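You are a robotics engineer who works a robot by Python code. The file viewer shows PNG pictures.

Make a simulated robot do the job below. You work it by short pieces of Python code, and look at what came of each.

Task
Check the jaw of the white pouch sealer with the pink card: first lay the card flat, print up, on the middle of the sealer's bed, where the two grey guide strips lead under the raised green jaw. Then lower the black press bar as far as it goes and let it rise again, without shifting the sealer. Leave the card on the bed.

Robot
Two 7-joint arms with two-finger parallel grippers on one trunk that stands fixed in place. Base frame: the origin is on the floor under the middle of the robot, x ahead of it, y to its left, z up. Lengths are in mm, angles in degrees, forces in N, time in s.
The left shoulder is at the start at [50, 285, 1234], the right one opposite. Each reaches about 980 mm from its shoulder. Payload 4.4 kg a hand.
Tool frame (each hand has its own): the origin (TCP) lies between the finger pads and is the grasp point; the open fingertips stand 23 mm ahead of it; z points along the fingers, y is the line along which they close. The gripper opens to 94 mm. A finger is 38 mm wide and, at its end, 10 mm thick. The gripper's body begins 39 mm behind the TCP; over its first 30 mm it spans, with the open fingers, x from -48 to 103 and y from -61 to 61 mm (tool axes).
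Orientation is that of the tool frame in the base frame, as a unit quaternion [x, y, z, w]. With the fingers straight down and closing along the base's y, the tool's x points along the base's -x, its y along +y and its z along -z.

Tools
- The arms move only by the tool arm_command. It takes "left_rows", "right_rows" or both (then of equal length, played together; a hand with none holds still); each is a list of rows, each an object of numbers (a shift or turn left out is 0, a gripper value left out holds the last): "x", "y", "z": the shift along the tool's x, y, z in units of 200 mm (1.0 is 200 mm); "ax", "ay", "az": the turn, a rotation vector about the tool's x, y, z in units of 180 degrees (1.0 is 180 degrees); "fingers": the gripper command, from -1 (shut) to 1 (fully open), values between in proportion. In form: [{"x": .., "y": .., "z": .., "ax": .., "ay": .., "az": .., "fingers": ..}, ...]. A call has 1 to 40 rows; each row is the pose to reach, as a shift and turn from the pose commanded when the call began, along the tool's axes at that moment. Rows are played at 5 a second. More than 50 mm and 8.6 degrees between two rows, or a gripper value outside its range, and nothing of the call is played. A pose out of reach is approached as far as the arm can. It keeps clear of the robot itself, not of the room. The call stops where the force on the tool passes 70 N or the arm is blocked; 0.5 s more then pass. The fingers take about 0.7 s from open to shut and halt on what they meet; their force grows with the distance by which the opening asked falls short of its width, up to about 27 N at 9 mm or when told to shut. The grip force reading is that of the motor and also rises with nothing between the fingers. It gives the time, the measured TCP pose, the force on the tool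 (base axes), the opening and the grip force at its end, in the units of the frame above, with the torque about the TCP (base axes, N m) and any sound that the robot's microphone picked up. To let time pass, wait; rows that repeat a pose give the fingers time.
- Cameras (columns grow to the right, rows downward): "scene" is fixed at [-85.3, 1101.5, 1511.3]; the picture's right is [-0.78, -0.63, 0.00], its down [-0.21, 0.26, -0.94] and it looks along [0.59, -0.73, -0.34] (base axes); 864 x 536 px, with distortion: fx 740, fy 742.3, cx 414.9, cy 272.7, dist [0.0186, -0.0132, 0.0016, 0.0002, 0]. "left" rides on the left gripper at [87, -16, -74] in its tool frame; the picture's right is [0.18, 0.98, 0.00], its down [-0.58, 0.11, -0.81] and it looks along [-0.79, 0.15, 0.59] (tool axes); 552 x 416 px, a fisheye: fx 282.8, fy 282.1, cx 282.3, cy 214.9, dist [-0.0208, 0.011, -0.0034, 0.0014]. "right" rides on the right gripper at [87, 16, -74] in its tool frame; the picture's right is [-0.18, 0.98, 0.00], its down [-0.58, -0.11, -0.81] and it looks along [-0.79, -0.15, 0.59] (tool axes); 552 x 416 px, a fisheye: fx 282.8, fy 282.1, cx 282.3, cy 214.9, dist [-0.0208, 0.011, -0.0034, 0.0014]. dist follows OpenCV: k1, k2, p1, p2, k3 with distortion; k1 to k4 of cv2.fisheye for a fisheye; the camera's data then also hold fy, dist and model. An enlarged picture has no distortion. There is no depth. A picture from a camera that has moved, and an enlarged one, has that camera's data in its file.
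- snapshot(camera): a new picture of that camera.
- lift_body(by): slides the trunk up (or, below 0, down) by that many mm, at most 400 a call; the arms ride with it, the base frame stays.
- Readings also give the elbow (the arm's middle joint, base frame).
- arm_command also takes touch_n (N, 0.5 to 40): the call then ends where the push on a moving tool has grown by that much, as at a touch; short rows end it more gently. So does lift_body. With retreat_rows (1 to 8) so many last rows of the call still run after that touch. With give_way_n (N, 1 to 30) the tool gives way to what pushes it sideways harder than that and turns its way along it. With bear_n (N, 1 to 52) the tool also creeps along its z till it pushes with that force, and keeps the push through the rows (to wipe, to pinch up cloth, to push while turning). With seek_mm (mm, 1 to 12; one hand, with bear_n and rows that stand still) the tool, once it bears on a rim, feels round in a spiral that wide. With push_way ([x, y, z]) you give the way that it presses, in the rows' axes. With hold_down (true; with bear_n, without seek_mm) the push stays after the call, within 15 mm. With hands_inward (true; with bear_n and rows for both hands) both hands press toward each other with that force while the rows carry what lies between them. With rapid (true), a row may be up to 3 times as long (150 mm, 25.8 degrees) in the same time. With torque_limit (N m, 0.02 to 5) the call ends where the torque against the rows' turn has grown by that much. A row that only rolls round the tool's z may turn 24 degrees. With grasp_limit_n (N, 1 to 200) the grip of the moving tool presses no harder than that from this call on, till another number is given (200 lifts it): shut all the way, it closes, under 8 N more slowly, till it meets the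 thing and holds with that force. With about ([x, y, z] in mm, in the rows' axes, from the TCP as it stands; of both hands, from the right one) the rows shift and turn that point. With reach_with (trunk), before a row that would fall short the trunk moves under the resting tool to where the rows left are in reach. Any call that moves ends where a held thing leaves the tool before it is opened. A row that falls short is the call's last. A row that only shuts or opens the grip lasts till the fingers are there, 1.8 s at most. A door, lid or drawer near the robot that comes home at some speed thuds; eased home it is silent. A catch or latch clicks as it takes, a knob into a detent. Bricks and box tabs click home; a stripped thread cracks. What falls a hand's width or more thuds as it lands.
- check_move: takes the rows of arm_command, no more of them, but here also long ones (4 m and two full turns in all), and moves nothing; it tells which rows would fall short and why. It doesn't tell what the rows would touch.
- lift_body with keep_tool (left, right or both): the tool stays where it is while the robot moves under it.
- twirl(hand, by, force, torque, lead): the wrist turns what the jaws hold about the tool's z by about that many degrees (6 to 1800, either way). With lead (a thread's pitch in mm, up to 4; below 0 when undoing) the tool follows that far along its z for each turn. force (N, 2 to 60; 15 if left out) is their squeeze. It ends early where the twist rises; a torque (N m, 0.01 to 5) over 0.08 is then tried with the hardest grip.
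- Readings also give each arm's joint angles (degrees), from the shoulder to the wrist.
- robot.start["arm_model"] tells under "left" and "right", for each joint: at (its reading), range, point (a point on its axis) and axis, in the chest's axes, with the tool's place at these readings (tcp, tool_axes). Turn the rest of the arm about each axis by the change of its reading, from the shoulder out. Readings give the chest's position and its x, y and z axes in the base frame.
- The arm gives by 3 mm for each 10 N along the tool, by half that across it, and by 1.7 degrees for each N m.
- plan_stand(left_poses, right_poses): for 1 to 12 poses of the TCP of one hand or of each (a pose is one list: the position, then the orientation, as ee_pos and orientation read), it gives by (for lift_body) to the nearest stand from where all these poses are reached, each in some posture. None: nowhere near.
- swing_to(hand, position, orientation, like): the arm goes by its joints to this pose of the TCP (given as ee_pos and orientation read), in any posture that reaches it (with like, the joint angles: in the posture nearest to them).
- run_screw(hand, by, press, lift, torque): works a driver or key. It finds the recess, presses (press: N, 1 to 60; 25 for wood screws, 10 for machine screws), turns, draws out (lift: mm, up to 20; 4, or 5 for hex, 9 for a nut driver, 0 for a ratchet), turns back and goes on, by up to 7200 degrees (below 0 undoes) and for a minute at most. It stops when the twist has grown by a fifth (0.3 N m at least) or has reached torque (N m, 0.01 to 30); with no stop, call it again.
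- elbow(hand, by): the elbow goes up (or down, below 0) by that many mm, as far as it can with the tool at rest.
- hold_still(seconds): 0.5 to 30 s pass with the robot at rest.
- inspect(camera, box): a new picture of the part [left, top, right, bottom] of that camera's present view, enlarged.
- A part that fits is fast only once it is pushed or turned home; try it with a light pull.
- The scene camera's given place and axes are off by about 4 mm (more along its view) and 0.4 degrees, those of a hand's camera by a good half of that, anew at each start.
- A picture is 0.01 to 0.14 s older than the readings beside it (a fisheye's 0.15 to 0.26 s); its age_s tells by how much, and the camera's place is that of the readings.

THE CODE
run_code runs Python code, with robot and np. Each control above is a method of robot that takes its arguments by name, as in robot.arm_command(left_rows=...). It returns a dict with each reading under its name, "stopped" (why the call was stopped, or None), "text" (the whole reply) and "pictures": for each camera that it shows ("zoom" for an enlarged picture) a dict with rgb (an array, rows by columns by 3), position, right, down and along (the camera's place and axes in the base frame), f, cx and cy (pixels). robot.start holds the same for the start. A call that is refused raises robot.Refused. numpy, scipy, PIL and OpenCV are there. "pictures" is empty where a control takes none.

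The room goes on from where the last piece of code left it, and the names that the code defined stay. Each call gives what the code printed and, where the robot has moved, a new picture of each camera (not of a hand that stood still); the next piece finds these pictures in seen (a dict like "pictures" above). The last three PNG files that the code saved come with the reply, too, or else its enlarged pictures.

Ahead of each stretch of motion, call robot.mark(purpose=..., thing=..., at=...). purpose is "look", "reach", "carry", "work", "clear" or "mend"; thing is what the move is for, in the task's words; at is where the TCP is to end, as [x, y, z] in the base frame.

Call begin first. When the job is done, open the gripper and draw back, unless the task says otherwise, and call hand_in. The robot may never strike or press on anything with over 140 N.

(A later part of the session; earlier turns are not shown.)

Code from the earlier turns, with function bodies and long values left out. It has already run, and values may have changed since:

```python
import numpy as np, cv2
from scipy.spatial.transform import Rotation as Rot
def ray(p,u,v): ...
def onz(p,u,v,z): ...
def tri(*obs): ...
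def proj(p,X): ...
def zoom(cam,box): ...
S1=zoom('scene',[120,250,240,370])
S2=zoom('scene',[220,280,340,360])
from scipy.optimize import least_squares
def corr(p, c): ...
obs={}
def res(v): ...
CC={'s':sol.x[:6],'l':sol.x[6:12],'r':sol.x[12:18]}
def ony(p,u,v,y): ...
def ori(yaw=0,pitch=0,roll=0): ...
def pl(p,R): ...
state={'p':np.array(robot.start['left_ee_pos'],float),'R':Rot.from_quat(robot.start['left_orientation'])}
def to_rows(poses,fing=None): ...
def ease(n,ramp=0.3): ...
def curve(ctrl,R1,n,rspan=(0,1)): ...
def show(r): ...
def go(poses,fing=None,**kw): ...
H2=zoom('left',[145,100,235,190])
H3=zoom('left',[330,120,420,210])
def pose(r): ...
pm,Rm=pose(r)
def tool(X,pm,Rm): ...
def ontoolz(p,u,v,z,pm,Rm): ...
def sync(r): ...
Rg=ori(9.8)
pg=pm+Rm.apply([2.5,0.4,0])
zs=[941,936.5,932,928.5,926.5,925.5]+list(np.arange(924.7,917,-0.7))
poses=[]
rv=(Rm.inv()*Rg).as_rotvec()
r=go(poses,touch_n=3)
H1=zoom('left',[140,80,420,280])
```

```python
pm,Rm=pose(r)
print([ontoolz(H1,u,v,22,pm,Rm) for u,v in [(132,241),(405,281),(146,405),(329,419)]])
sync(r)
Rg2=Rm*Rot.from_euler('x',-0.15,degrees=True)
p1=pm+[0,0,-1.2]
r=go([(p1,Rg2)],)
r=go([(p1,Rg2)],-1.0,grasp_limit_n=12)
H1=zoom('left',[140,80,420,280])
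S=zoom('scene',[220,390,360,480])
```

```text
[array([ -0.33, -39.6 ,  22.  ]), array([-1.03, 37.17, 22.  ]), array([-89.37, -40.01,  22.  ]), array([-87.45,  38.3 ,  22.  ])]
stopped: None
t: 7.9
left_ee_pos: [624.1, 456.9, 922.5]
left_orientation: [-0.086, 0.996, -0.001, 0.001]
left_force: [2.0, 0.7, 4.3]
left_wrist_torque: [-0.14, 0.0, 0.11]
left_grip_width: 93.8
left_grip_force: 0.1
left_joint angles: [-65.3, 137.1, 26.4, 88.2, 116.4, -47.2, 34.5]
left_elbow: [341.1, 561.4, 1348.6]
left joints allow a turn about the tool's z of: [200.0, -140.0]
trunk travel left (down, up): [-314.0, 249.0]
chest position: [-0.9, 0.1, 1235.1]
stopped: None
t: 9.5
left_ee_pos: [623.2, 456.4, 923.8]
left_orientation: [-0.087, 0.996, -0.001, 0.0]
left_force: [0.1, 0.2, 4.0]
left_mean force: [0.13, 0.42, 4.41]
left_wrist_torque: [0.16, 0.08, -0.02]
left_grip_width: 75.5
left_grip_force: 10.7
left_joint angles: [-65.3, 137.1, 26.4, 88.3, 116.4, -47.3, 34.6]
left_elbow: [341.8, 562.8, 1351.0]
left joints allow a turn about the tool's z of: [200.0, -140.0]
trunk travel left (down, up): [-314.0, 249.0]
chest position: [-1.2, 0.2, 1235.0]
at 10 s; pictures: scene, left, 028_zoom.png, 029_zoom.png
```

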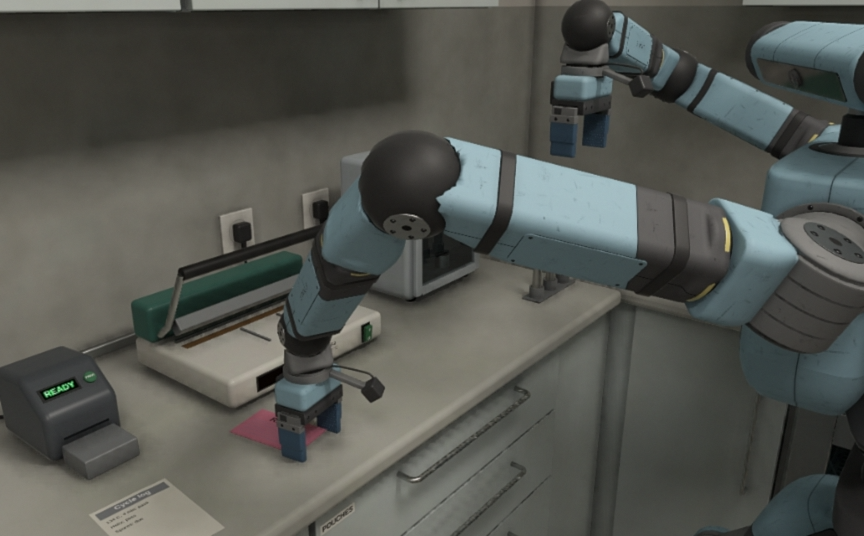

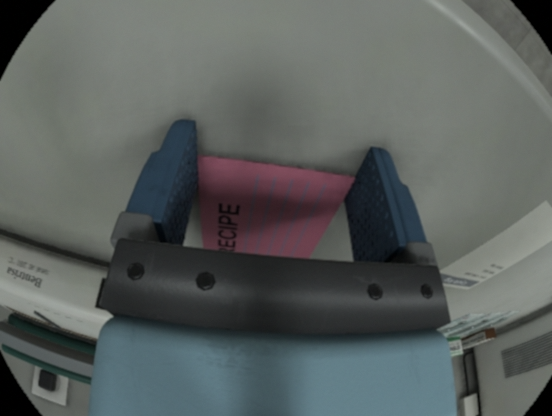

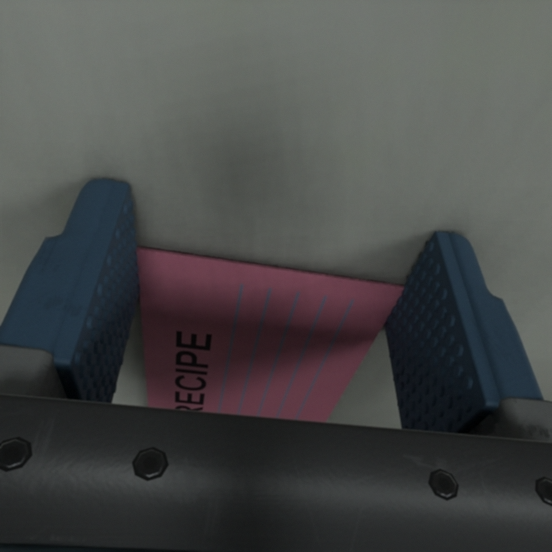

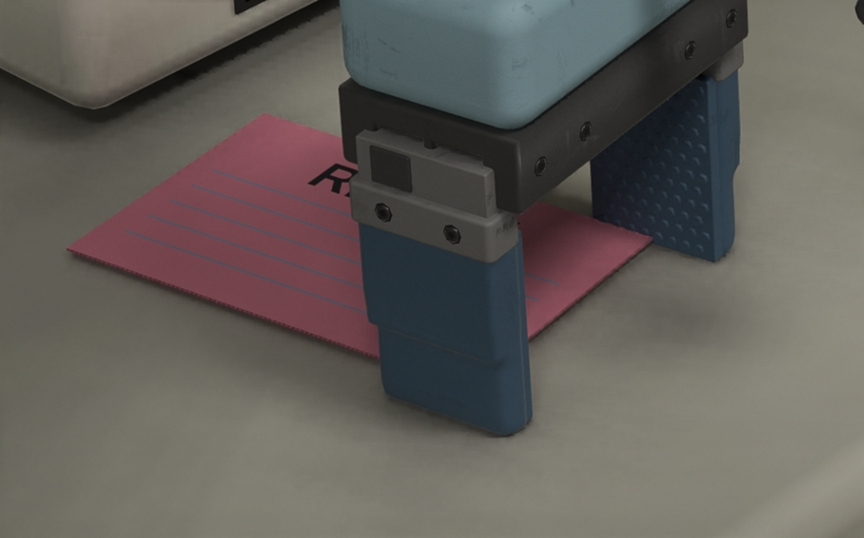

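```python
robot.mark(purpose='carry',thing='pink card',at=[821,302.5,982])
p0=state['p'].copy()
r=go([(p0+[0,0,d],state['R']) for d in (2,7,14,20,22)])
H1=zoom('left',[140,80,420,280])
S=zoom('scene',[220,380,360,470])
```

```text
stopped: None
t: 10.8
left_ee_pos: [622.0, 456.2, 943.4]
left_orientation: [-0.086, 0.996, -0.001, 0.0]
left_force: [0.7, 0.4, 0.3]
left_wrist_torque: [0.01, -0.02, -0.01]
left_grip_width: 75.5
left_grip_force: 10.6
left_joint angles: [-62.9, 136.5, 26.3, 89.4, 116.5, -49.0, 34.6]
left_elbow: [334.2, 567.6, 1357.8]
left joints allow a turn about the tool's z of: [210.0, -140.0]
trunk travel left (down, up): [-314.0, 249.0]
chest position: [-0.9, 0.4, 1235.0]
at 11 s; pictures: scene, left, 032_zoom.png, 033_zoom.png
```

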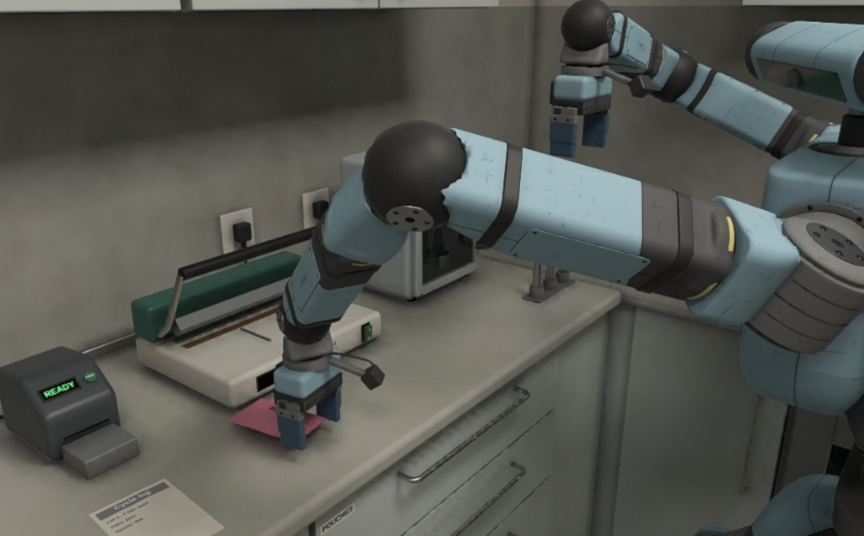

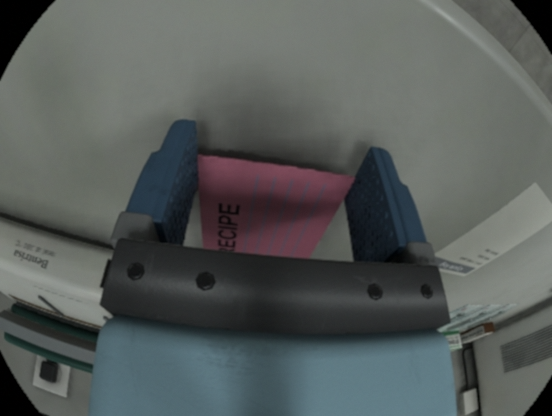

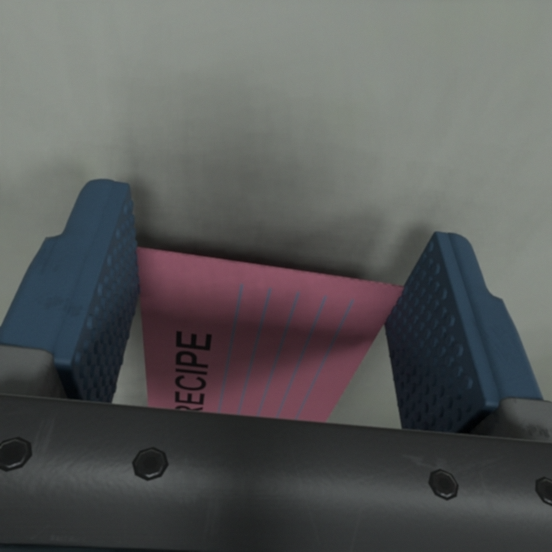

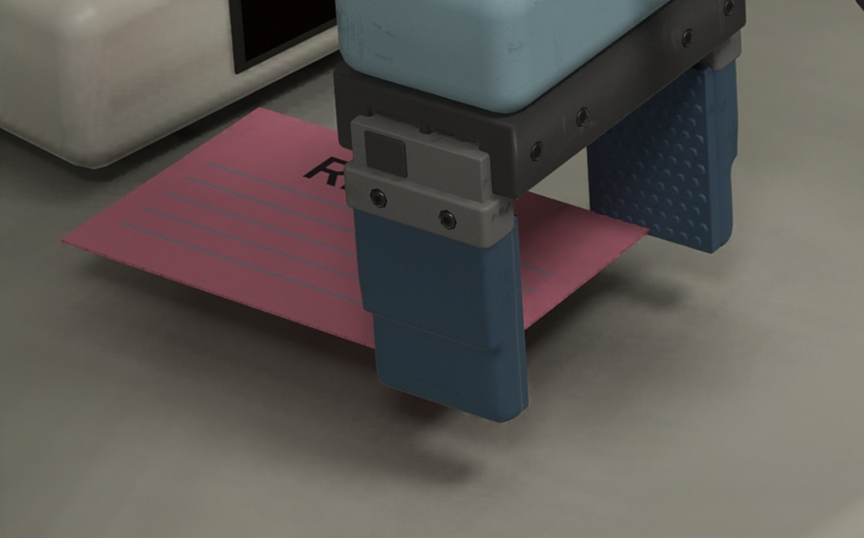

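```python
sync(r)
path=curve([[622,450,1055],[650,303,1015],[797,302.5,997]],ori(0),14,(0.1,.8))
for p,R in path: print(p, (p+R.apply([-128,-38,23])).round(0))
chk=robot.check_move(left_rows=to_rows(path))['text'];print(chk)
if 'every row' in chk:
    r=go(path)
    H1=zoom('left',[140,80,420,280])
    S=zoom('scene',[200,260,380,380])
```

```text
[622.01 455.95 947.01] [755. 440. 924.]
[622.18 454.49 957.77] [755. 439. 935.]
[623.15 449.37 975.08] [756. 434. 952.]
[626.74 435.69 995.92] [759. 417. 973.]
[ 635.55  411.72 1011.73] [767. 390. 989.]
[ 649.13  385.4  1018.16] [780. 360. 995.]
[ 666.84  360.74 1018.56] [797. 332. 996.]
[ 688.33  339.49 1015.55] [818. 308. 993.]
[ 713.18  322.69 1010.83] [842. 288. 988.]
[ 740.57  310.99 1005.64] [869. 273. 983.]
[ 764.87  305.13 1001.51] [893. 267. 979.]
[782.65 303.03 998.87] [911. 265. 976.]
[793.41 302.54 997.45] [921. 265. 974.]
[797.  302.5 997. ] [925. 264. 974.]
left hand would fall short: row 9, 10, 11, 12, 13, 14 (row 9: joint 1, 2 at its end (1 is at the shoulder); short by 23.0 mm and 1.0 degrees; another posture of the arm reaches the last pose; with reach_with the robot looks for a place from which the rows are in reach)
at 11 s; pictures: scene
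```

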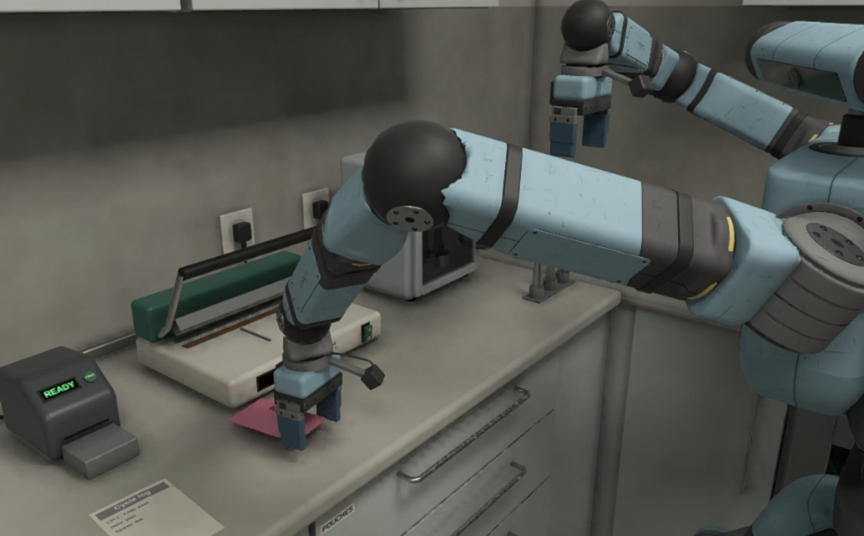

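```python
AM=robot.start['arm_model']['left']
q_at=np.array(AM['at']);rng=np.array(AM['range']);PT=np.array(AM['point']);AX=np.array(AM['axis']);AX/=np.linalg.norm(AX,axis=1)[:,None]
chest=np.array(r['chest position'])
def rodr(a,t):
    K=np.array([[0,-a[2],a[1]],[a[2],0,-a[0]],[-a[1],a[0],0]]);return np.eye(3)+np.sin(t)*K+(1-np.cos(t))*K@K
def fk(q,full=False):
    R=np.eye(3);t=np.zeros(3);pts=[]
    for i in range(7):
        pts.append(R@PT[i]+t+chest)
        Ri=rodr(AX[i],np.radians(q[i]-q_at[i]));t=t+R@(PT[i]-Ri@PT[i]);R=R@Ri
    p=R@np.array(AM['tcp'])+t+chest;M=R@np.array(AM['tool_axes']).T
    return (p,M,np.array(pts)) if full else (p,M)
qn=np.array(r['left_joint angles']);print(fk(qn)[0],r['left_ee_pos'])
def err(q,p,R):
    a,M=fk(q);return np.r_[(p-a)/1000,Rot.from_matrix(R.as_matrix()@M.T).as_rotvec()*0.3]
def dik(q,p,R,it=8):
    q=q.copy()
    for _ in range(it):
        e=err(q,p,R)
        if np.linalg.norm(e)<1e-5:break
        J=np.stack([(e-err(q+np.eye(7)[i]*.01,p,R))/.01 for i in range(7)],1)
        q+=J.T@np.linalg.solve(J@J.T+1e-9*np.eye(6),e)
    return q
def track(q,p1,R1,n=12):
    p0,M0=fk(q);R0=Rot.from_matrix(M0);rv=(R0.inv()*R1).as_rotvec()
    for s in np.arange(1,n+1)/n:q=dik(q,p0+(np.array(p1)-p0)*s,R0*Rot.from_rotvec(rv*s))
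    return q
print('pred',track(np.array(robot.start['left_joint angles']),[622,456,943],ori(9.9)),qn)
def swing_eval(q0,q1,n=21):
    F=[fk(q0+(q1-q0)*s) for s in np.linspace(0,1,n)];Pp=np.array([f[0] for f in F])
    a,b=Pp[0],Pp[-1];d=b-a;u=np.clip((Pp-a)@d/max(d@d,1e-6),0,1)
    dev=np.linalg.norm(Pp-a-u[:,None]*d,axis=1).max()
    tilt=max(np.degrees(np.arccos(np.clip(-f[1][2,2],-1,1))) for f in F)
    return dict(dev=dev,sink=min(a[2],b[2])-Pp[:,2].min(),tilt=tilt,length=np.linalg.norm(np.diff(Pp,axis=0),axis=1).sum(),P=Pp)
def ik_q1(p,R,q1,seed):
    f=lambda v:err(np.r_[q1,v],np.array(p,float),R)*1000
    s=least_squares(f,np.clip(seed[1:],rng[1:,0]+3,rng[1:,1]-3),bounds=(rng[1:,0]+2,rng[1:,1]-2));return np.r_[q1,s.x],s.cost
for Sp in ([620,456,1080],[560,470,1080],[500,480,1080],[450,490,1080],[420,480,1060]):
    qs=track(qn,Sp,ori(9.9));print('S',Sp,qs)
    for E in ([520,400,1070],[600,330,1070],[660,303,1060]):
        for q1 in (100,115,130):
            qe,c=ik_q1(E,ori(0),q1,np.array([q1,45,-120,90,110,-65,30.]))
            ev=swing_eval(qs,qe);print('   ',E,qe.round(0),round(c,2),{k:round(float(v)) for k,v in ev.items() if k!='P'})
```

```text
[621.4  456.25 943.11] [622.0, 456.2, 943.4]
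pred [-63.14 136.35  26.73  89.27 116.26 -49.29  34.59] [-62.9 136.5  26.3  89.4 116.5 -49.   34.6]
S [620, 456, 1080] [-48.23 134.15  26.86  92.53 120.17 -62.    32.98]
    [520, 400, 1070] [ 100.   68. -102.  113.   92.  -86.   45.] 0.0 {'dev': 280, 'sink': 56, 'tilt': 15, 'length': 661}
    [520, 400, 1070] [ 115.   66. -121.  113.   96.  -79.   44.] 0.0 {'dev': 287, 'sink': 70, 'tilt': 19, 'length': 697}
    [520, 400, 1070] [ 130.   60. -140.  113.  103.  -70.   43.] 0.0 {'dev': 290, 'sink': 92, 'tilt': 25, 'length': 743}
    [600, 330, 1070] [ 100.   53. -104.  101.   95.  -83.   47.] 0.0 {'dev': 285, 'sink': 94, 'tilt': 21, 'length': 786}
    [600, 330, 1070] [ 115.   49. -124.  101.  104.  -73.   45.] 0.0 {'dev': 289, 'sink': 113, 'tilt': 28, 'length': 820}
    [600, 330, 1070] [ 130.   40. -145.  103.  116.  -60.   41.] 131.49 {'dev': 280, 'sink': 138, 'tilt': 37, 'length': 872}
    [660, 303, 1060] [ 100.   44. -106.   89.   97.  -81.   44.] 0.0 {'dev': 301, 'sink': 122, 'tilt': 25, 'length': 892}
    [660, 303, 1060] [ 115.   38. -130.   89.  111.  -68.   40.] 0.0 {'dev': 301, 'sink': 147, 'tilt': 34, 'length': 934}
    [660, 303, 1060] [ 130.   34. -145.   97.  121.  -59.   40.] 1579.53 {'dev': 281, 'sink': 146, 'tilt': 40, 'length': 931}
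S [560, 470, 1080] [-39.89 128.27  20.78 102.75 115.58 -61.24  36.14]
    [520, 400, 1070] [ 100.   68. -102.  113.   92.  -86.   45.] 0.0 {'dev': 203, 'sink': 54, 'tilt': 15, 'length': 514}
    [520, 400, 1070] [ 115.   66. -121.  113.   96.  -79.   44.] 0.0 {'dev': 207, 'sink': 67, 'tilt': 19, 'length': 542}
    [520, 400, 1070] [ 130.   60. -140.  113.  103.  -70.   43.] 0.0 {'dev': 206, 'sink': 86, 'tilt': 25, 'length': 585}
    [600, 330, 1070] [ 100.   53. -104.  101.   95.  -83.   47.] 0.0 {'dev': 202, 'sink': 90, 'tilt': 21, 'length': 633}
    [600, 330, 1070] [ 115.   49. -124.  101.  104.  -73.   45.] 0.0 {'dev': 202, 'sink': 107, 'tilt': 28, 'length': 663}
    [600, 330, 1070] [ 130.   40. -145.  103.  116.  -60.   41.] 131.49 {'dev': 194, 'sink': 129, 'tilt': 37, 'length': 715}
    [660, 303, 1060] [ 100.   44. -106.   89.   97.  -81.   44.] 0.0 {'dev': 217, 'sink': 115, 'tilt': 25, 'length': 733}
    [660, 303, 1060] [ 115.   38. -130.   89.  111.  -68.   40.] 0.0 {'dev': 214, 'sink': 138, 'tilt': 34, 'length': 772}
    [660, 303, 1060] [ 130.   34. -145.   97.  121.  -59.   40.] 1579.53 {'dev': 194, 'sink': 136, 'tilt': 40, 'length': 772}
S [500, 480, 1080] [-29.79 122.53  12.97 112.13 110.72 -61.83  39.05]
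    [520, 400, 1070] [ 100.   68. -102.  113.   92.  -86.   45.] 0.0 {'dev': 130, 'sink': 51, 'tilt': 15, 'length': 387}
    [520, 400, 1070] [ 115.   66. -121.  113.   96.  -79.   44.] 0.0 {'dev': 132, 'sink': 63, 'tilt': 19, 'length': 411}
    [520, 400, 1070] [ 130.   60. -140.  113.  103.  -70.   43.] 0.0 {'dev': 130, 'sink': 81, 'tilt': 25, 'length': 453}
    [600, 330, 1070] [ 100.   53. -104.  101.   95.  -83.   47.] 0.0 {'dev': 130, 'sink': 83, 'tilt': 21, 'length': 503}
    [600, 330, 1070] [ 115.   49. -124.  101.  104.  -73.   45.] 0.0 {'dev': 129, 'sink': 99, 'tilt': 28, 'length': 530}
    [600, 330, 1070] [ 130.   40. -145.  103.  116.  -60.   41.] 131.49 {'dev': 126, 'sink': 119, 'tilt': 37, 'length': 585}
    [660, 303, 1060] [ 100.   44. -106.   89.   97.  -81.   44.] 0.0 {'dev': 144, 'sink': 106, 'tilt': 25, 'length': 597}
    [660, 303, 1060] [ 115.   38. -130.   89.  111.  -68.   40.] 0.0 {'dev': 144, 'sink': 127, 'tilt': 34, 'length': 635}
    [660, 303, 1060] [ 130.   34. -145.   97.  121.  -59.   40.] 1579.53 {'dev': 139, 'sink': 124, 'tilt': 40, 'length': 640}
S [450, 490, 1080] [-18.3  117.69   3.37 119.13 106.68 -63.56  40.43]
    [520, 400, 1070] [ 100.   68. -102.  113.   92.  -86.   45.] 0.0 {'dev': 76, 'sink': 49, 'tilt': 14, 'length': 300}
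    [520, 400, 1070] [ 115.   66. -121.  113.   96.  -79.   44.] 0.0 {'dev': 78, 'sink': 60, 'tilt': 18, 'length': 321}
    [520, 400, 1070] [ 130.   60. -140.  113.  103.  -70.   43.] 0.0 {'dev': 85, 'sink': 75, 'tilt': 24, 'length': 364}
    [600, 330, 1070] [ 100.   53. -104.  101.   95.  -83.   47.] 0.0 {'dev': 87, 'sink': 78, 'tilt': 21, 'length': 415}
    [600, 330, 1070] [ 115.   49. -124.  101.  104.  -73.   45.] 0.0 {'dev': 99, 'sink': 91, 'tilt': 27, 'length': 441}
    [600, 330, 1070] [ 130.   40. -145.  103.  116.  -60.   41.] 131.49 {'dev': 121, 'sink': 110, 'tilt': 36, 'length': 498}
    [660, 303, 1060] [ 100.   44. -106.   89.   97.  -81.   44.] 0.0 {'dev': 117, 'sink': 97, 'tilt': 24, 'length': 504}
    [660, 303, 1060] [ 115.   38. -130.   89.  111.  -68.   40.] 0.0 {'dev': 129, 'sink': 116, 'tilt': 33, 'length': 542}
    [660, 303, 1060] [ 130.   34. -145.   97.  121.  -59.   40.] 1579.53 {'dev': 137, 'sink': 114, 'tilt': 39, 'length': 552}
S [420, 480, 1060] [-15.09 117.55  -2.46 124.25 103.47 -60.22  43.68]
    [520, 400, 1070] [ 100.   68. -102.  113.   92.  -86.   45.] 0.0 {'dev': 60, 'sink': 44, 'tilt': 14, 'length': 274}
    [520, 400, 1070] [ 115.   66. -121.  113.   96.  -79.   44.] 0.0 {'dev': 61, 'sink': 55, 'tilt': 18, 'length': 296}
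    [520, 400, 1070] [ 130.   60. -140.  113.  103.  -70.   43.] 0.0 {'dev': 80, 'sink': 71, 'tilt': 24, 'length': 339}
    [600, 330, 1070] [ 100.   53. -104.  101.   95.  -83.   47.] 0.0 {'dev': 79, 'sink': 72, 'tilt': 20, 'length': 390}
    [600, 330, 1070] [ 115.   49. -124.  101.  104.  -73.   45.] 0.0 {'dev': 90, 'sink': 86, 'tilt': 26, 'length': 416}
    [600, 330, 1070] [ 130.   40. -145.  103.  116.  -60.   41.] 131.49 {'dev': 122, 'sink': 94, 'tilt': 35, 'length': 472}
    [660, 303, 1060] [ 100.   44. -106.   89.   97.  -81.   44.] 0.0 {'dev': 108, 'sink': 101, 'tilt': 24, 'length': 479}
    [660, 303, 1060] [ 115.   38. -130.   89.  111.  -68.   40.] 0.0 {'dev': 121, 'sink': 120, 'tilt': 32, 'length': 516}
    [660, 303, 1060] [ 130.   34. -145.   97.  121.  -59.   40.] 1579.53 {'dev': 137, 'sink': 99, 'tilt': 38, 'length': 526}
at 11 s; pictures: none, as the robot has not moved
```

```python
p_now=np.array(r['left_ee_pos']);goal=np.array([720,303,1005.])
cands=[]
for Sp in ([560,470,1020],[540,490,1020],[520,500,1020],[500,490,1020],[480,490,1010],[520,500,1050],[480,490,1050]):
    qs=track(qn,Sp,ori(9.9))
    for E in ([480,440,1030],[520,420,1030],[520,420,1060],[560,400,1060],[560,400,1090],[600,370,1090]):
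        for q1 in (70,85,100):
            qe,c=ik_q1(E,ori(0),q1,np.array([q1,60,-100,110,95,-80,40.]))
            if c>0.01: continue
            ev=swing_eval(qs,qe)
            tot=np.linalg.norm(Sp-p_now)+ev['length']+np.linalg.norm(goal-E)
            if ev['dev']<175 and ev['sink']<38: cands.append((tot,Sp,E,qe,ev))
cands.sort(key=lambda a:a[0])
for tot,Sp,E,qe,ev in cands[:14]: print(round(tot),Sp,E,qe.round(0),{k:round(float(v)) for k,v in ev.items() if k!='P'})
for q1 in (70,85,100):
    q,c=ik_q1([520,420,1050],ori(0),q1,np.array([q1,60,-100,110,95,-80,40.]));print('q1',q1)
    for p,R in [([720,303,1005],ori()),([821,302,982],ori()),([790,302,1100],ori(0,30)),([908,302,1140],ori(0,50)),([848,302,1045],ori(0,50))]:
        q=track(q,p,R);print('  ',p,q.round(0),fk(q,True)[2][3].round(0))
```

```text
714 [480, 490, 1010] [520, 420, 1060] [ 70.  69. -68. 112.  85. -96.  42.] {'dev': 105, 'sink': 1, 'tilt': 8, 'length': 315}
719 [480, 490, 1010] [520, 420, 1030] [ 70.  69. -72. 112.  83. -92.  42.] {'dev': 108, 'sink': 20, 'tilt': 7, 'length': 326}
721 [480, 490, 1010] [560, 400, 1060] [ 70.  62. -67. 106.  83. -98.  42.] {'dev': 108, 'sink': 14, 'tilt': 9, 'length': 366}
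722 [480, 490, 1050] [520, 420, 1060] [ 70.  69. -68. 112.  85. -96.  42.] {'dev': 97, 'sink': 28, 'tilt': 8, 'length': 303}
723 [480, 490, 1010] [480, 440, 1030] [ 70.  76. -74. 118.  84. -89.  41.] {'dev': 109, 'sink': 9, 'tilt': 6, 'length': 285}
725 [480, 490, 1010] [560, 400, 1090] [  70.   62.  -62.  106.   84. -102.   42.] {'dev': 106, 'sink': 0, 'tilt': 9, 'length': 359}
729 [480, 490, 1050] [520, 420, 1030] [ 70.  69. -72. 112.  83. -92.  42.] {'dev': 103, 'sink': 29, 'tilt': 8, 'length': 315}
729 [500, 490, 1020] [520, 420, 1060] [ 70.  69. -68. 112.  85. -96.  42.] {'dev': 122, 'sink': 7, 'tilt': 8, 'length': 343}
731 [480, 490, 1050] [560, 400, 1090] [  70.   62.  -62.  106.   84. -102.   42.] {'dev': 98, 'sink': 22, 'tilt': 9, 'length': 345}
733 [480, 490, 1050] [480, 440, 1030] [ 70.  76. -74. 118.  84. -89.  41.] {'dev': 103, 'sink': 19, 'tilt': 6, 'length': 275}
736 [500, 490, 1020] [520, 420, 1030] [ 70.  69. -72. 112.  83. -92.  42.] {'dev': 125, 'sink': 28, 'tilt': 8, 'length': 355}
737 [500, 490, 1020] [560, 400, 1060] [ 70.  62. -67. 106.  83. -98.  42.] {'dev': 124, 'sink': 21, 'tilt': 9, 'length': 394}
738 [480, 490, 1010] [520, 420, 1060] [ 85.  70. -86. 112.  88. -90.  42.] {'dev': 113, 'sink': 9, 'tilt': 10, 'length': 340}
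739 [500, 490, 1020] [560, 400, 1090] [  70.   62.  -62.  106.   84. -102.   42.] {'dev': 122, 'sink': 3, 'tilt': 9, 'length': 386}
q1 70
   [720, 303, 1005] [ 75.  37. -74.  75.  76. -93.  36.] [ 385.  522. 1148.]
   [821, 302, 982] [ 78.  22. -75.  43.  75. -89.  20.] [ 439.  422. 1157.]
   [790, 302, 1100] [ 80.  38. -73.  79.  61. -75.  39.] [ 386.  531. 1181.]
   [908, 302, 1140] [ 82.  29. -72.  59.  51. -55.  34.] [ 424.  470. 1190.]
   [848, 302, 1045] [ 73.  36. -74.  74.  42. -53.  46.] [ 387.  518. 1140.]
q1 85
   [720, 303, 1005] [ 83.  38. -89.  75.  86. -86.  37.] [ 390.  528. 1196.]
   [821, 302, 982] [ 83.  22. -88.  43.  86. -84.  21.] [ 442.  426. 1185.]
   [790, 302, 1100] [ 89.  40. -88.  79.  69. -68.  43.] [ 385.  538. 1231.]
   [908, 302, 1140] [ 89.  30. -87.  59.  59. -50.  39.] [ 424.  476. 1230.]
   [848, 302, 1045] [ 82.  37. -89.  74.  47. -48.  53.] [ 393.  524. 1189.]
q1 100
   [720, 303, 1005] [  92.   37. -104.   75.   95.  -79.   37.] [ 395.  524. 1244.]
   [821, 302, 982] [  88.   22. -102.   43.   98.  -80.   21.] [ 446.  423. 1214.]
   [790, 302, 1100] [  99.   39. -104.   79.   78.  -61.   45.] [ 385.  534. 1283.]
   [908, 302, 1140] [  96.   29. -102.   59.   68.  -44.   43.] [ 423.  474. 1273.]
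   [848, 302, 1045] [  92.   36. -106.   74.   52.  -42.   61.] [ 399.  518. 1241.]
at 11 s; pictures: none, as the robot has not moved
```

```python
robot.mark(purpose='carry',thing='pink card',at=[821,302.5,982])
sync(r)
path=curve([[615,460,1020],[485,490,1025]],ori(8),7)
r=go(path)
qs=np.array(r['left_joint angles']);chest=np.array(r['chest position'])
E=[540,405,1060]
qe,c=ik_q1(E,ori(0),80,np.array([80,60,-85,110,90,-90,40.]))
ev=swing_eval(qs,qe);print(qe,c,{k:round(float(v)) for k,v in ev.items() if k!='P'})
if r['stopped'] is None and r['left_grip_width']>70 and ev['sink']<40:
    try:
        r=robot.swing_to(hand='left',position=[float(a) for a in E],orientation=[float(a) for a in ori(0).as_quat()],like=[float(a) for a in qe]);show(r);sync(r)
    except robot.Refused as e: print('refused',e)
```

```text
stopped: None
t: 12.7
left_ee_pos: [484.3, 488.5, 1024.0]
left_orientation: [-0.073, 0.997, 0.001, 0.0]
left_force: [-1.3, -0.1, 0.4]
left_wrist_torque: [0.02, 0.02, 0.02]
left_grip_width: 75.5
left_grip_force: 9.9
left_joint angles: [-33.7, 120.8, 10.0, 113.7, 105.3, -56.1, 39.4]
left_elbow: [189.5, 643.6, 1405.2]
left joints allow a turn about the tool's z of: [210.0, -150.0]
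trunk travel left (down, up): [-314.0, 249.0]
chest position: [-0.7, 0.2, 1234.7]
[ 80.    66.38 -79.61 109.66  86.65 -92.48  42.84] 2.081149092368454e-25 {'dev': 109, 'sink': 22, 'tilt': 10, 'length': 354}
stopped: None
t: 18.0
left_ee_pos: [541.2, 404.2, 1060.0]
left_orientation: [0.0, 1.0, 0.001, -0.001]
left_force: [0.5, -0.6, -0.5]
left_wrist_torque: [0.02, -0.01, 0.01]
left_grip_width: 75.5
left_grip_force: 9.7
left_joint angles: [79.4, 66.4, -78.9, 109.7, 86.6, -92.8, 42.9]
left_elbow: [235.4, 662.5, 1205.0]
trunk travel left (down, up): [-314.0, 249.0]
chest position: [-0.9, 0.5, 1234.8]
at 18 s; pictures: scene, left
```

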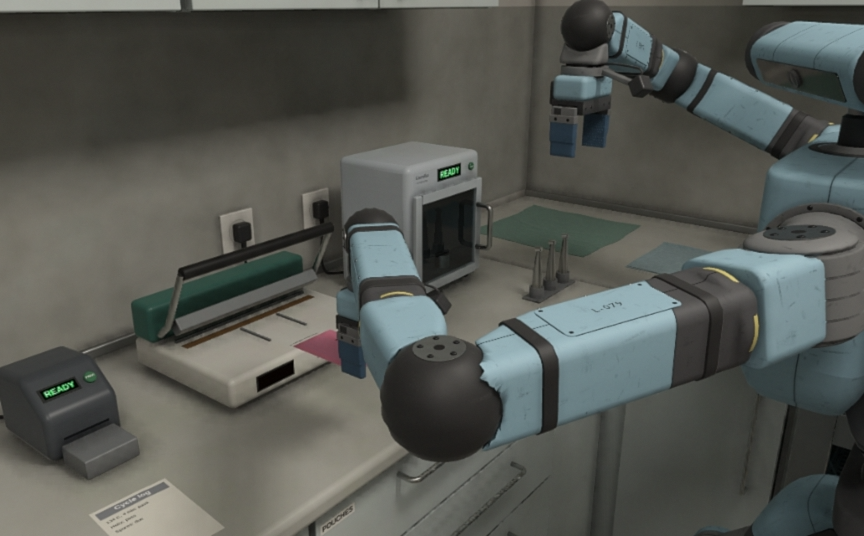

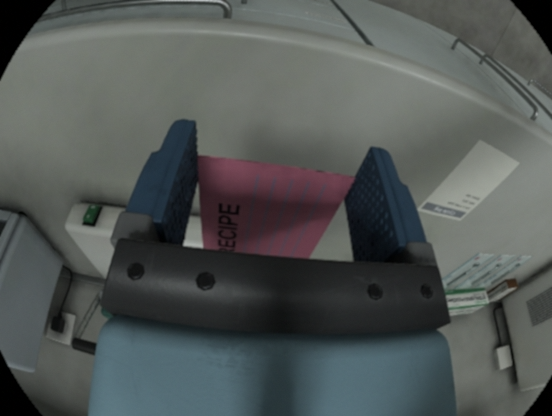

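```python
REF=zoom('scene',[110,200,410,420])
path=curve([[640,303,1010],[795,302.5,998]],ori(0),11)
chk=robot.check_move(left_rows=to_rows(path))['text'];print(chk)
if 'every row' in chk:
    r=go(path)
    H1=zoom('left',[170,130,390,280])
    S=zoom('scene',[200,270,350,370])
    S3=zoom('scene',[170,150,400,300])
```

```text
every row is in reach
stopped: None
t: 20.6
left_ee_pos: [794.4, 303.2, 1000.3]
left_orientation: [-0.001, 1.0, -0.001, 0.001]
left_force: [0.7, 0.5, 0.0]
left_wrist_torque: [0.01, 0.03, -0.01]
left_grip_width: 75.5
left_grip_force: 10.5
left_joint angles: [80.7, 27.9, -81.6, 54.7, 81.1, -88.3, 26.3]
left_elbow: [423.9, 465.2, 1175.8]
left joints allow a turn about the tool's z of: [190.0, -140.0]
trunk travel left (down, up): [-314.0, 249.0]
chest position: [-0.7, 0.4, 1235.2]
at 21 s; pictures: scene, left, 043_zoom.png, 044_zoom.png, 045_zoom.png
```

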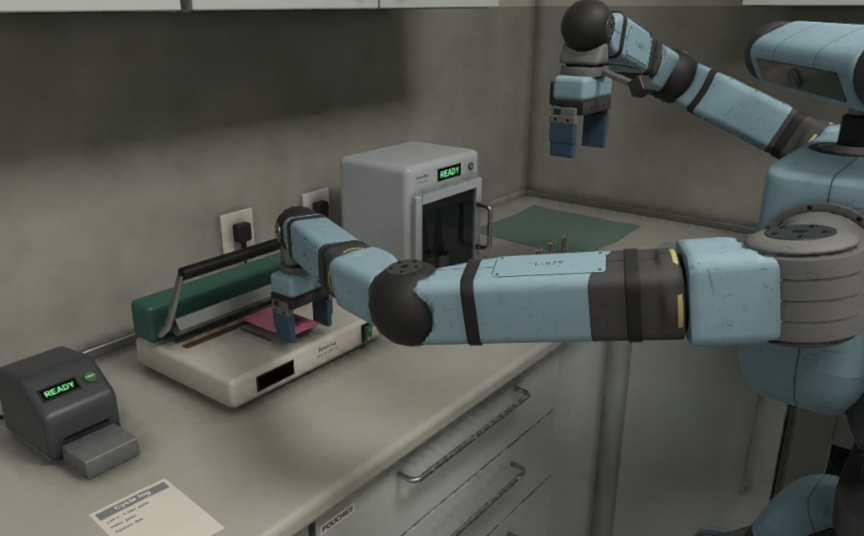

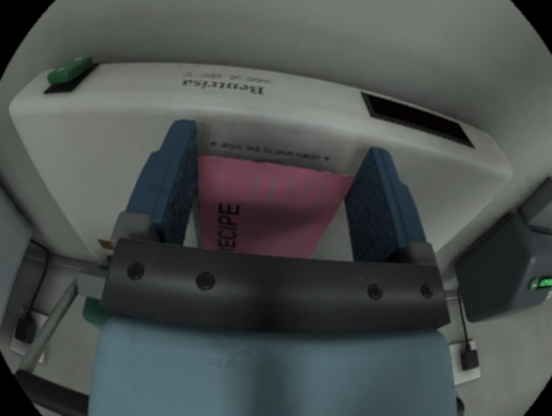

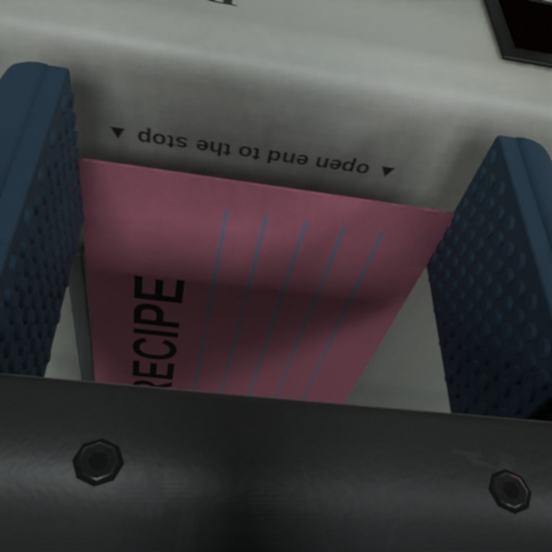

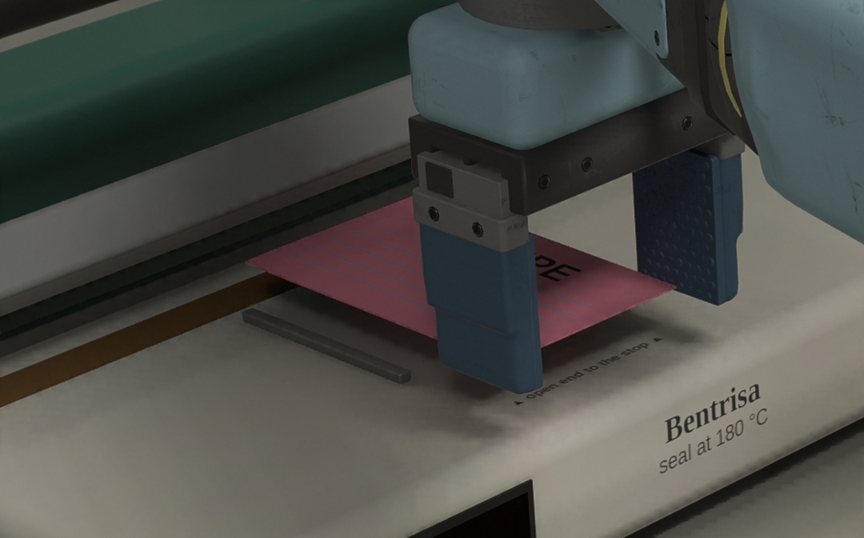

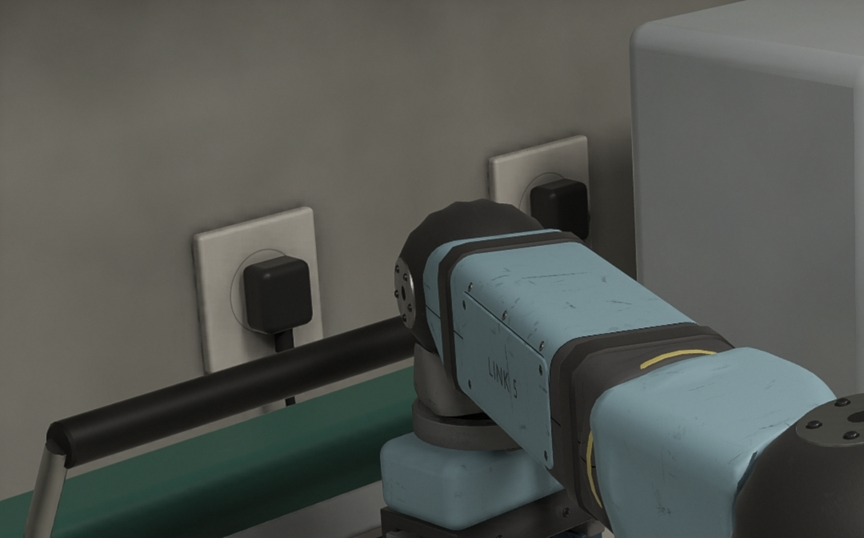

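```python
pm,Rm=pose(r)
Hb,Sb=H1,S
obs['tR']=[('s',Sb,657,339),('l',Hb,118,131.5),('s',S2,680,357)]
obs['tL']=[('s',Sb,519,403),('l',Hb,388,170.5),('s',S2,507,436)]
obs['c1']=obs['c1'][:3]+[('l',H2,395,168)]
obs['c2']=obs['c2'][:3]+[('l',H3,126,167)]
obs['hRr']=[('s',Sb,676,285),('l',Hb,81,160)]
pA,RA=np.array([626.8,453.9,944.4]),Rot.from_quat([-0.085,0.996,0.002,0.0])
known=[('l',H2,207,149,pA+RA.apply([19,-47.5,23])),('l',H2,264,482,pA+RA.apply([-19,-47.5,23])),('l',H3,333,211,pA+RA.apply([19,47.5,23])),('l',H3,157,486,pA+RA.apply([-19,47.5,23])),
 ('s',Sb,636,269,pm+Rm.apply([-19,-38.2,23])),('s',Sb,720,305,pm+Rm.apply([19,-38.2,23]))]
names=list(obs)
X0=np.array([tri(*[o[1:] for o in obs[n]])[0] for n in names])
def res2(v):
    C={'s':v[:6],'l':v[6:12],'r':v[12:18]};rr=list(res(v))
    for k,p,u,w,X in known: rr+=list((proj(corr(p,C[k]),X)[0]-[u,w])/(5 if k=='l' else 2.5))
    rr.append((v[20]-901)/0.5)
    return np.array(rr)
sol=least_squares(res2,np.r_[np.zeros(18),X0.ravel()])
print(sol.cost,sol.x[:18].reshape(3,6))
CC={'s':sol.x[:6],'l':sol.x[6:12],'r':sol.x[12:18]}
P=dict(zip(names,sol.x[18:].reshape(-1,3)))
for n in names: print(n,P[n])
zb=(P['tR'][2]+P['tL'][2]+2*P['bLf'][2])/4;zg=P['gLf'][2]
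s2=corr(S2,CC['s']);s1=corr(S1,CC['s']);sb=corr(Sb,CC['s']);hb=corr(Hb,CC['l'])
for n,(u,v,z) in dict(gL_front_bot_l=(360,413,zb),gL_front_bot_r=(372,408,zb),gR_front_bot_l=(601,306,zb),gR_front_bot_r=(612,302,zb),gL_back_bot_l=(162,333,zb),gR_back_bot_l=(405,234,zb),stopR_bot=(591,88,zb)).items():
    print(n,onz(s2,u,v,z))
print('card in tool',[ontoolz(hb,u,v,22,pm,Rm) for u,v in [(81,160),(452,214),(94,380),(347,403)]])
print('card front-left',ony(sb,246,262,pm[1]+38.3),onz(sb,246,262,pm[2]-22))
print('guide R seen by hand',onz(hb,78,256,zb+4),onz(hb,80,378,zb+4))
```

```text
20.604303198710248 [[ 4.43  0.1   5.15 -0.37  0.17  0.06]
 [-0.02 -4.03 -0.48 -0.11 -0.14 -0.11]
 [-0.49 -0.34 -1.61  0.09  0.   -0.04]]
c0 [753.29 438.12 900.45]
c1 [628.84 416.47 900.4 ]
c2 [615.72 490.95 900.36]
c3 [740.35 513.27 900.38]
gLf [838.88 343.21 962.68]
gLb [917.51 343.19 962.47]
bLf [927.13 450.06 958.86]
bLb [943.98 450.39 958.82]
bRf [927.65 150.56 958.87]
bRb [945.26 150.91 958.94]
tR [801.59 268.08 958.28]
tL [801.17 329.36 958.19]
hRr [793.69 264.5  977.86]
gL_front_bot_l [839.71 344.42 958.55]
gL_front_bot_r [839.6  340.49 958.55]
gR_front_bot_l [840.74 259.02 958.55]
gR_front_bot_r [840.36 255.33 958.55]
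gL_back_bot_l [919.11 344.46 958.55]
gR_back_bot_l [919.48 259.24 958.55]
stopR_bot [960.43 150.18 958.55]
card in tool [array([  1.78, -38.58,  22.  ]), array([ 1.17, 35.51, 22.  ]), array([-83.99, -40.2 ,  22.  ]), array([-83.79,  36.23,  22.  ])]
card front-left [918.43 341.5  978.84] [919.45 340.73 978.3 ]
guide R seen by hand [841.63 257.93 962.55] [908.03 254.35 962.55]
at 21 s; pictures: none, as the robot has not moved
```

```python
sync(r)
path=curve([[803,300.5,991],[818.5,300.2,988.5]],ori(0.2),6)
r=go(path)
Hc=zoom('left',[170,130,390,280])
Hd=zoom('left',[170,190,240,260])
Sc=zoom('scene',[190,275,340,375])
```

```text
stopped: None
t: 22.1
left_ee_pos: [818.4, 299.8, 987.2]
left_orientation: [-0.001, 1.0, -0.002, 0.001]
left_force: [0.3, 0.0, -0.6]
left_wrist_torque: [-0.01, 0.01, -0.01]
left_grip_width: 75.5
left_grip_force: 10.8
left_joint angles: [80.5, 22.9, -81.3, 45.1, 80.5, -87.1, 21.7]
left_elbow: [437.8, 431.8, 1171.9]
left joints allow a turn about the tool's z of: [190.0, -150.0]
trunk travel left (down, up): [-314.0, 249.0]
chest position: [-0.9, 0.5, 1235.2]
at 22 s; pictures: scene, left, 048_zoom.png, 049_zoom.png, 050_zoom.png
```

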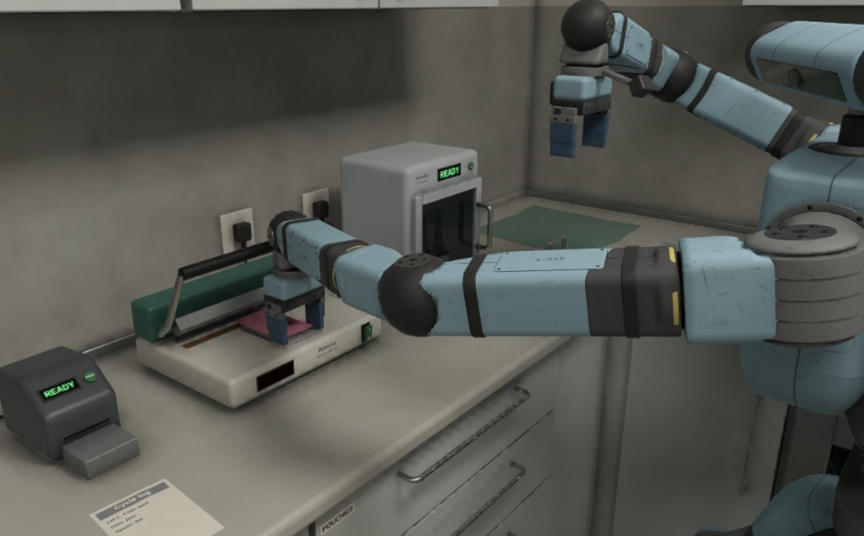

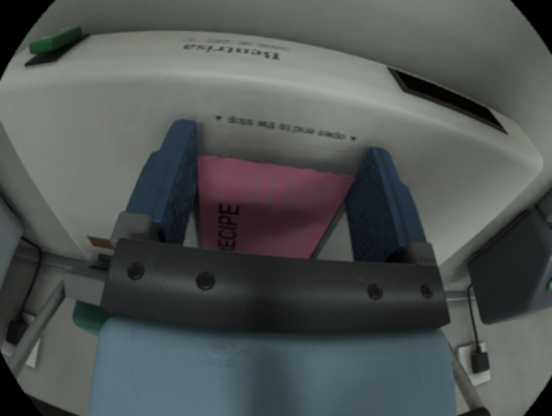

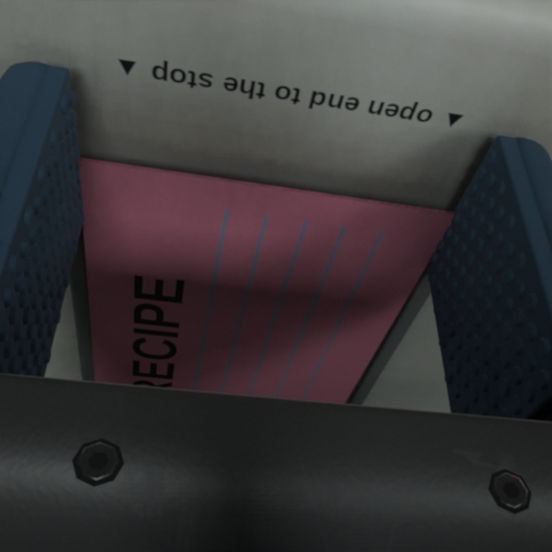

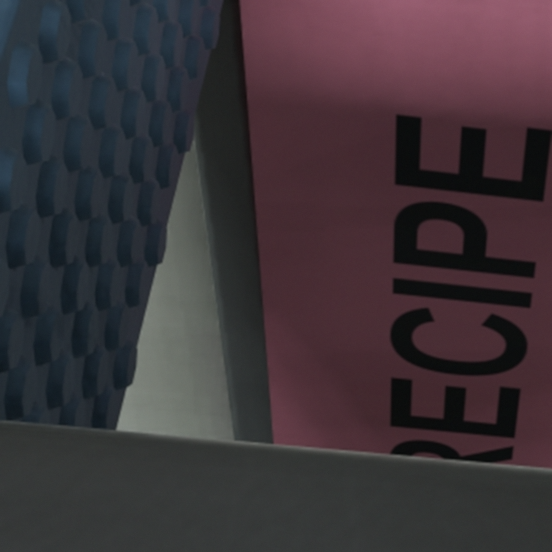

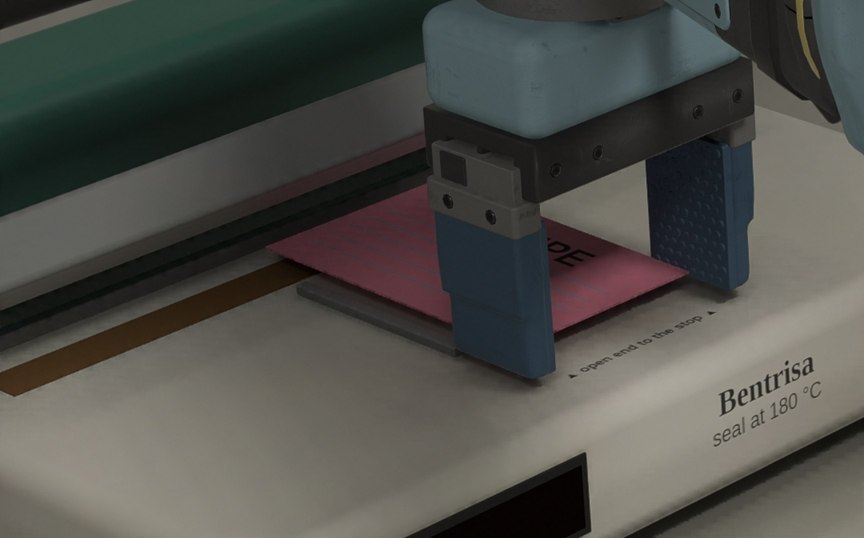

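```python
pm,Rm=pose(r)
hc=corr(Hc,CC['l']);sc=corr(Sc,CC['s'])
zt=pm[2]-22
print('card edges',[onz(hc,u,v,zt) for u,v in [(87,280),(94,380),(427,270),(347,403)]])
print('guide outer',[onz(hc,u,v,zb+4) for u,v in [(71,287),(81,378),(432,292),(362,403)]])
print('tri',onz(hc,127,66,zb),onz(hc,455,120,zb))
print('card FL',onz(sc,266,248,zt),'finger front R',onz(sc,651,255,zt-1),'guide',onz(sc,455,356,zb))
sync(r)
poses=[(np.array([pm[0],pm[1],z]),Rm) for z in np.arange(pm[2]-1,977.5,-0.8)]
r=go(poses,touch_n=2.5)
Sc=zoom('scene',[190,275,340,375])
```

```text
card edges [array([857.36, 259.28, 965.2 ]), array([906.78, 258.58, 965.2 ]), array([838.31, 337.14, 965.2 ]), array([906.27, 336.38, 965.2 ])]
guide outer [array([864.61, 254.53, 962.55]), array([911.25, 254.03, 962.55]), array([849.38, 342.99, 962.55]), array([910.27, 342.62, 962.55])]
tri [801.55 268.09 958.55] [801.68 329.77 958.55]
card FL [944.61 336.28 965.2 ] finger front R [840.55 257.37 964.2 ] guide [840.52 343.73 958.55]
stopped: stopped in row 8 (left hand): the force on the tool changed by as much as was asked; the commanded pose now lies on the row's line, as far along as the tool got
t: 24.1
left_ee_pos: [817.9, 299.6, 983.1]
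left_orientation: [-0.001, 1.0, -0.001, 0.002]
left_force: [-0.3, -0.8, 0.2]
left_wrist_torque: [0.02, -0.01, 0.0]
left_grip_width: 75.5
left_grip_force: 10.1
left_joint angles: [80.1, 22.8, -81.3, 44.9, 80.3, -86.7, 21.7]
left_elbow: [438.8, 430.7, 1171.8]
left joints allow a turn about the tool's z of: [190.0, -150.0]
trunk travel left (down, up): [-314.0, 249.0]
chest position: [-0.9, 0.4, 1235.2]
stopped in row 8 (left hand): the force on the tool changed by as much as was asked; the commanded pose now lies on the row's line, as far along as the tool got
at 24 s; pictures: scene, left, 053_zoom.png
```

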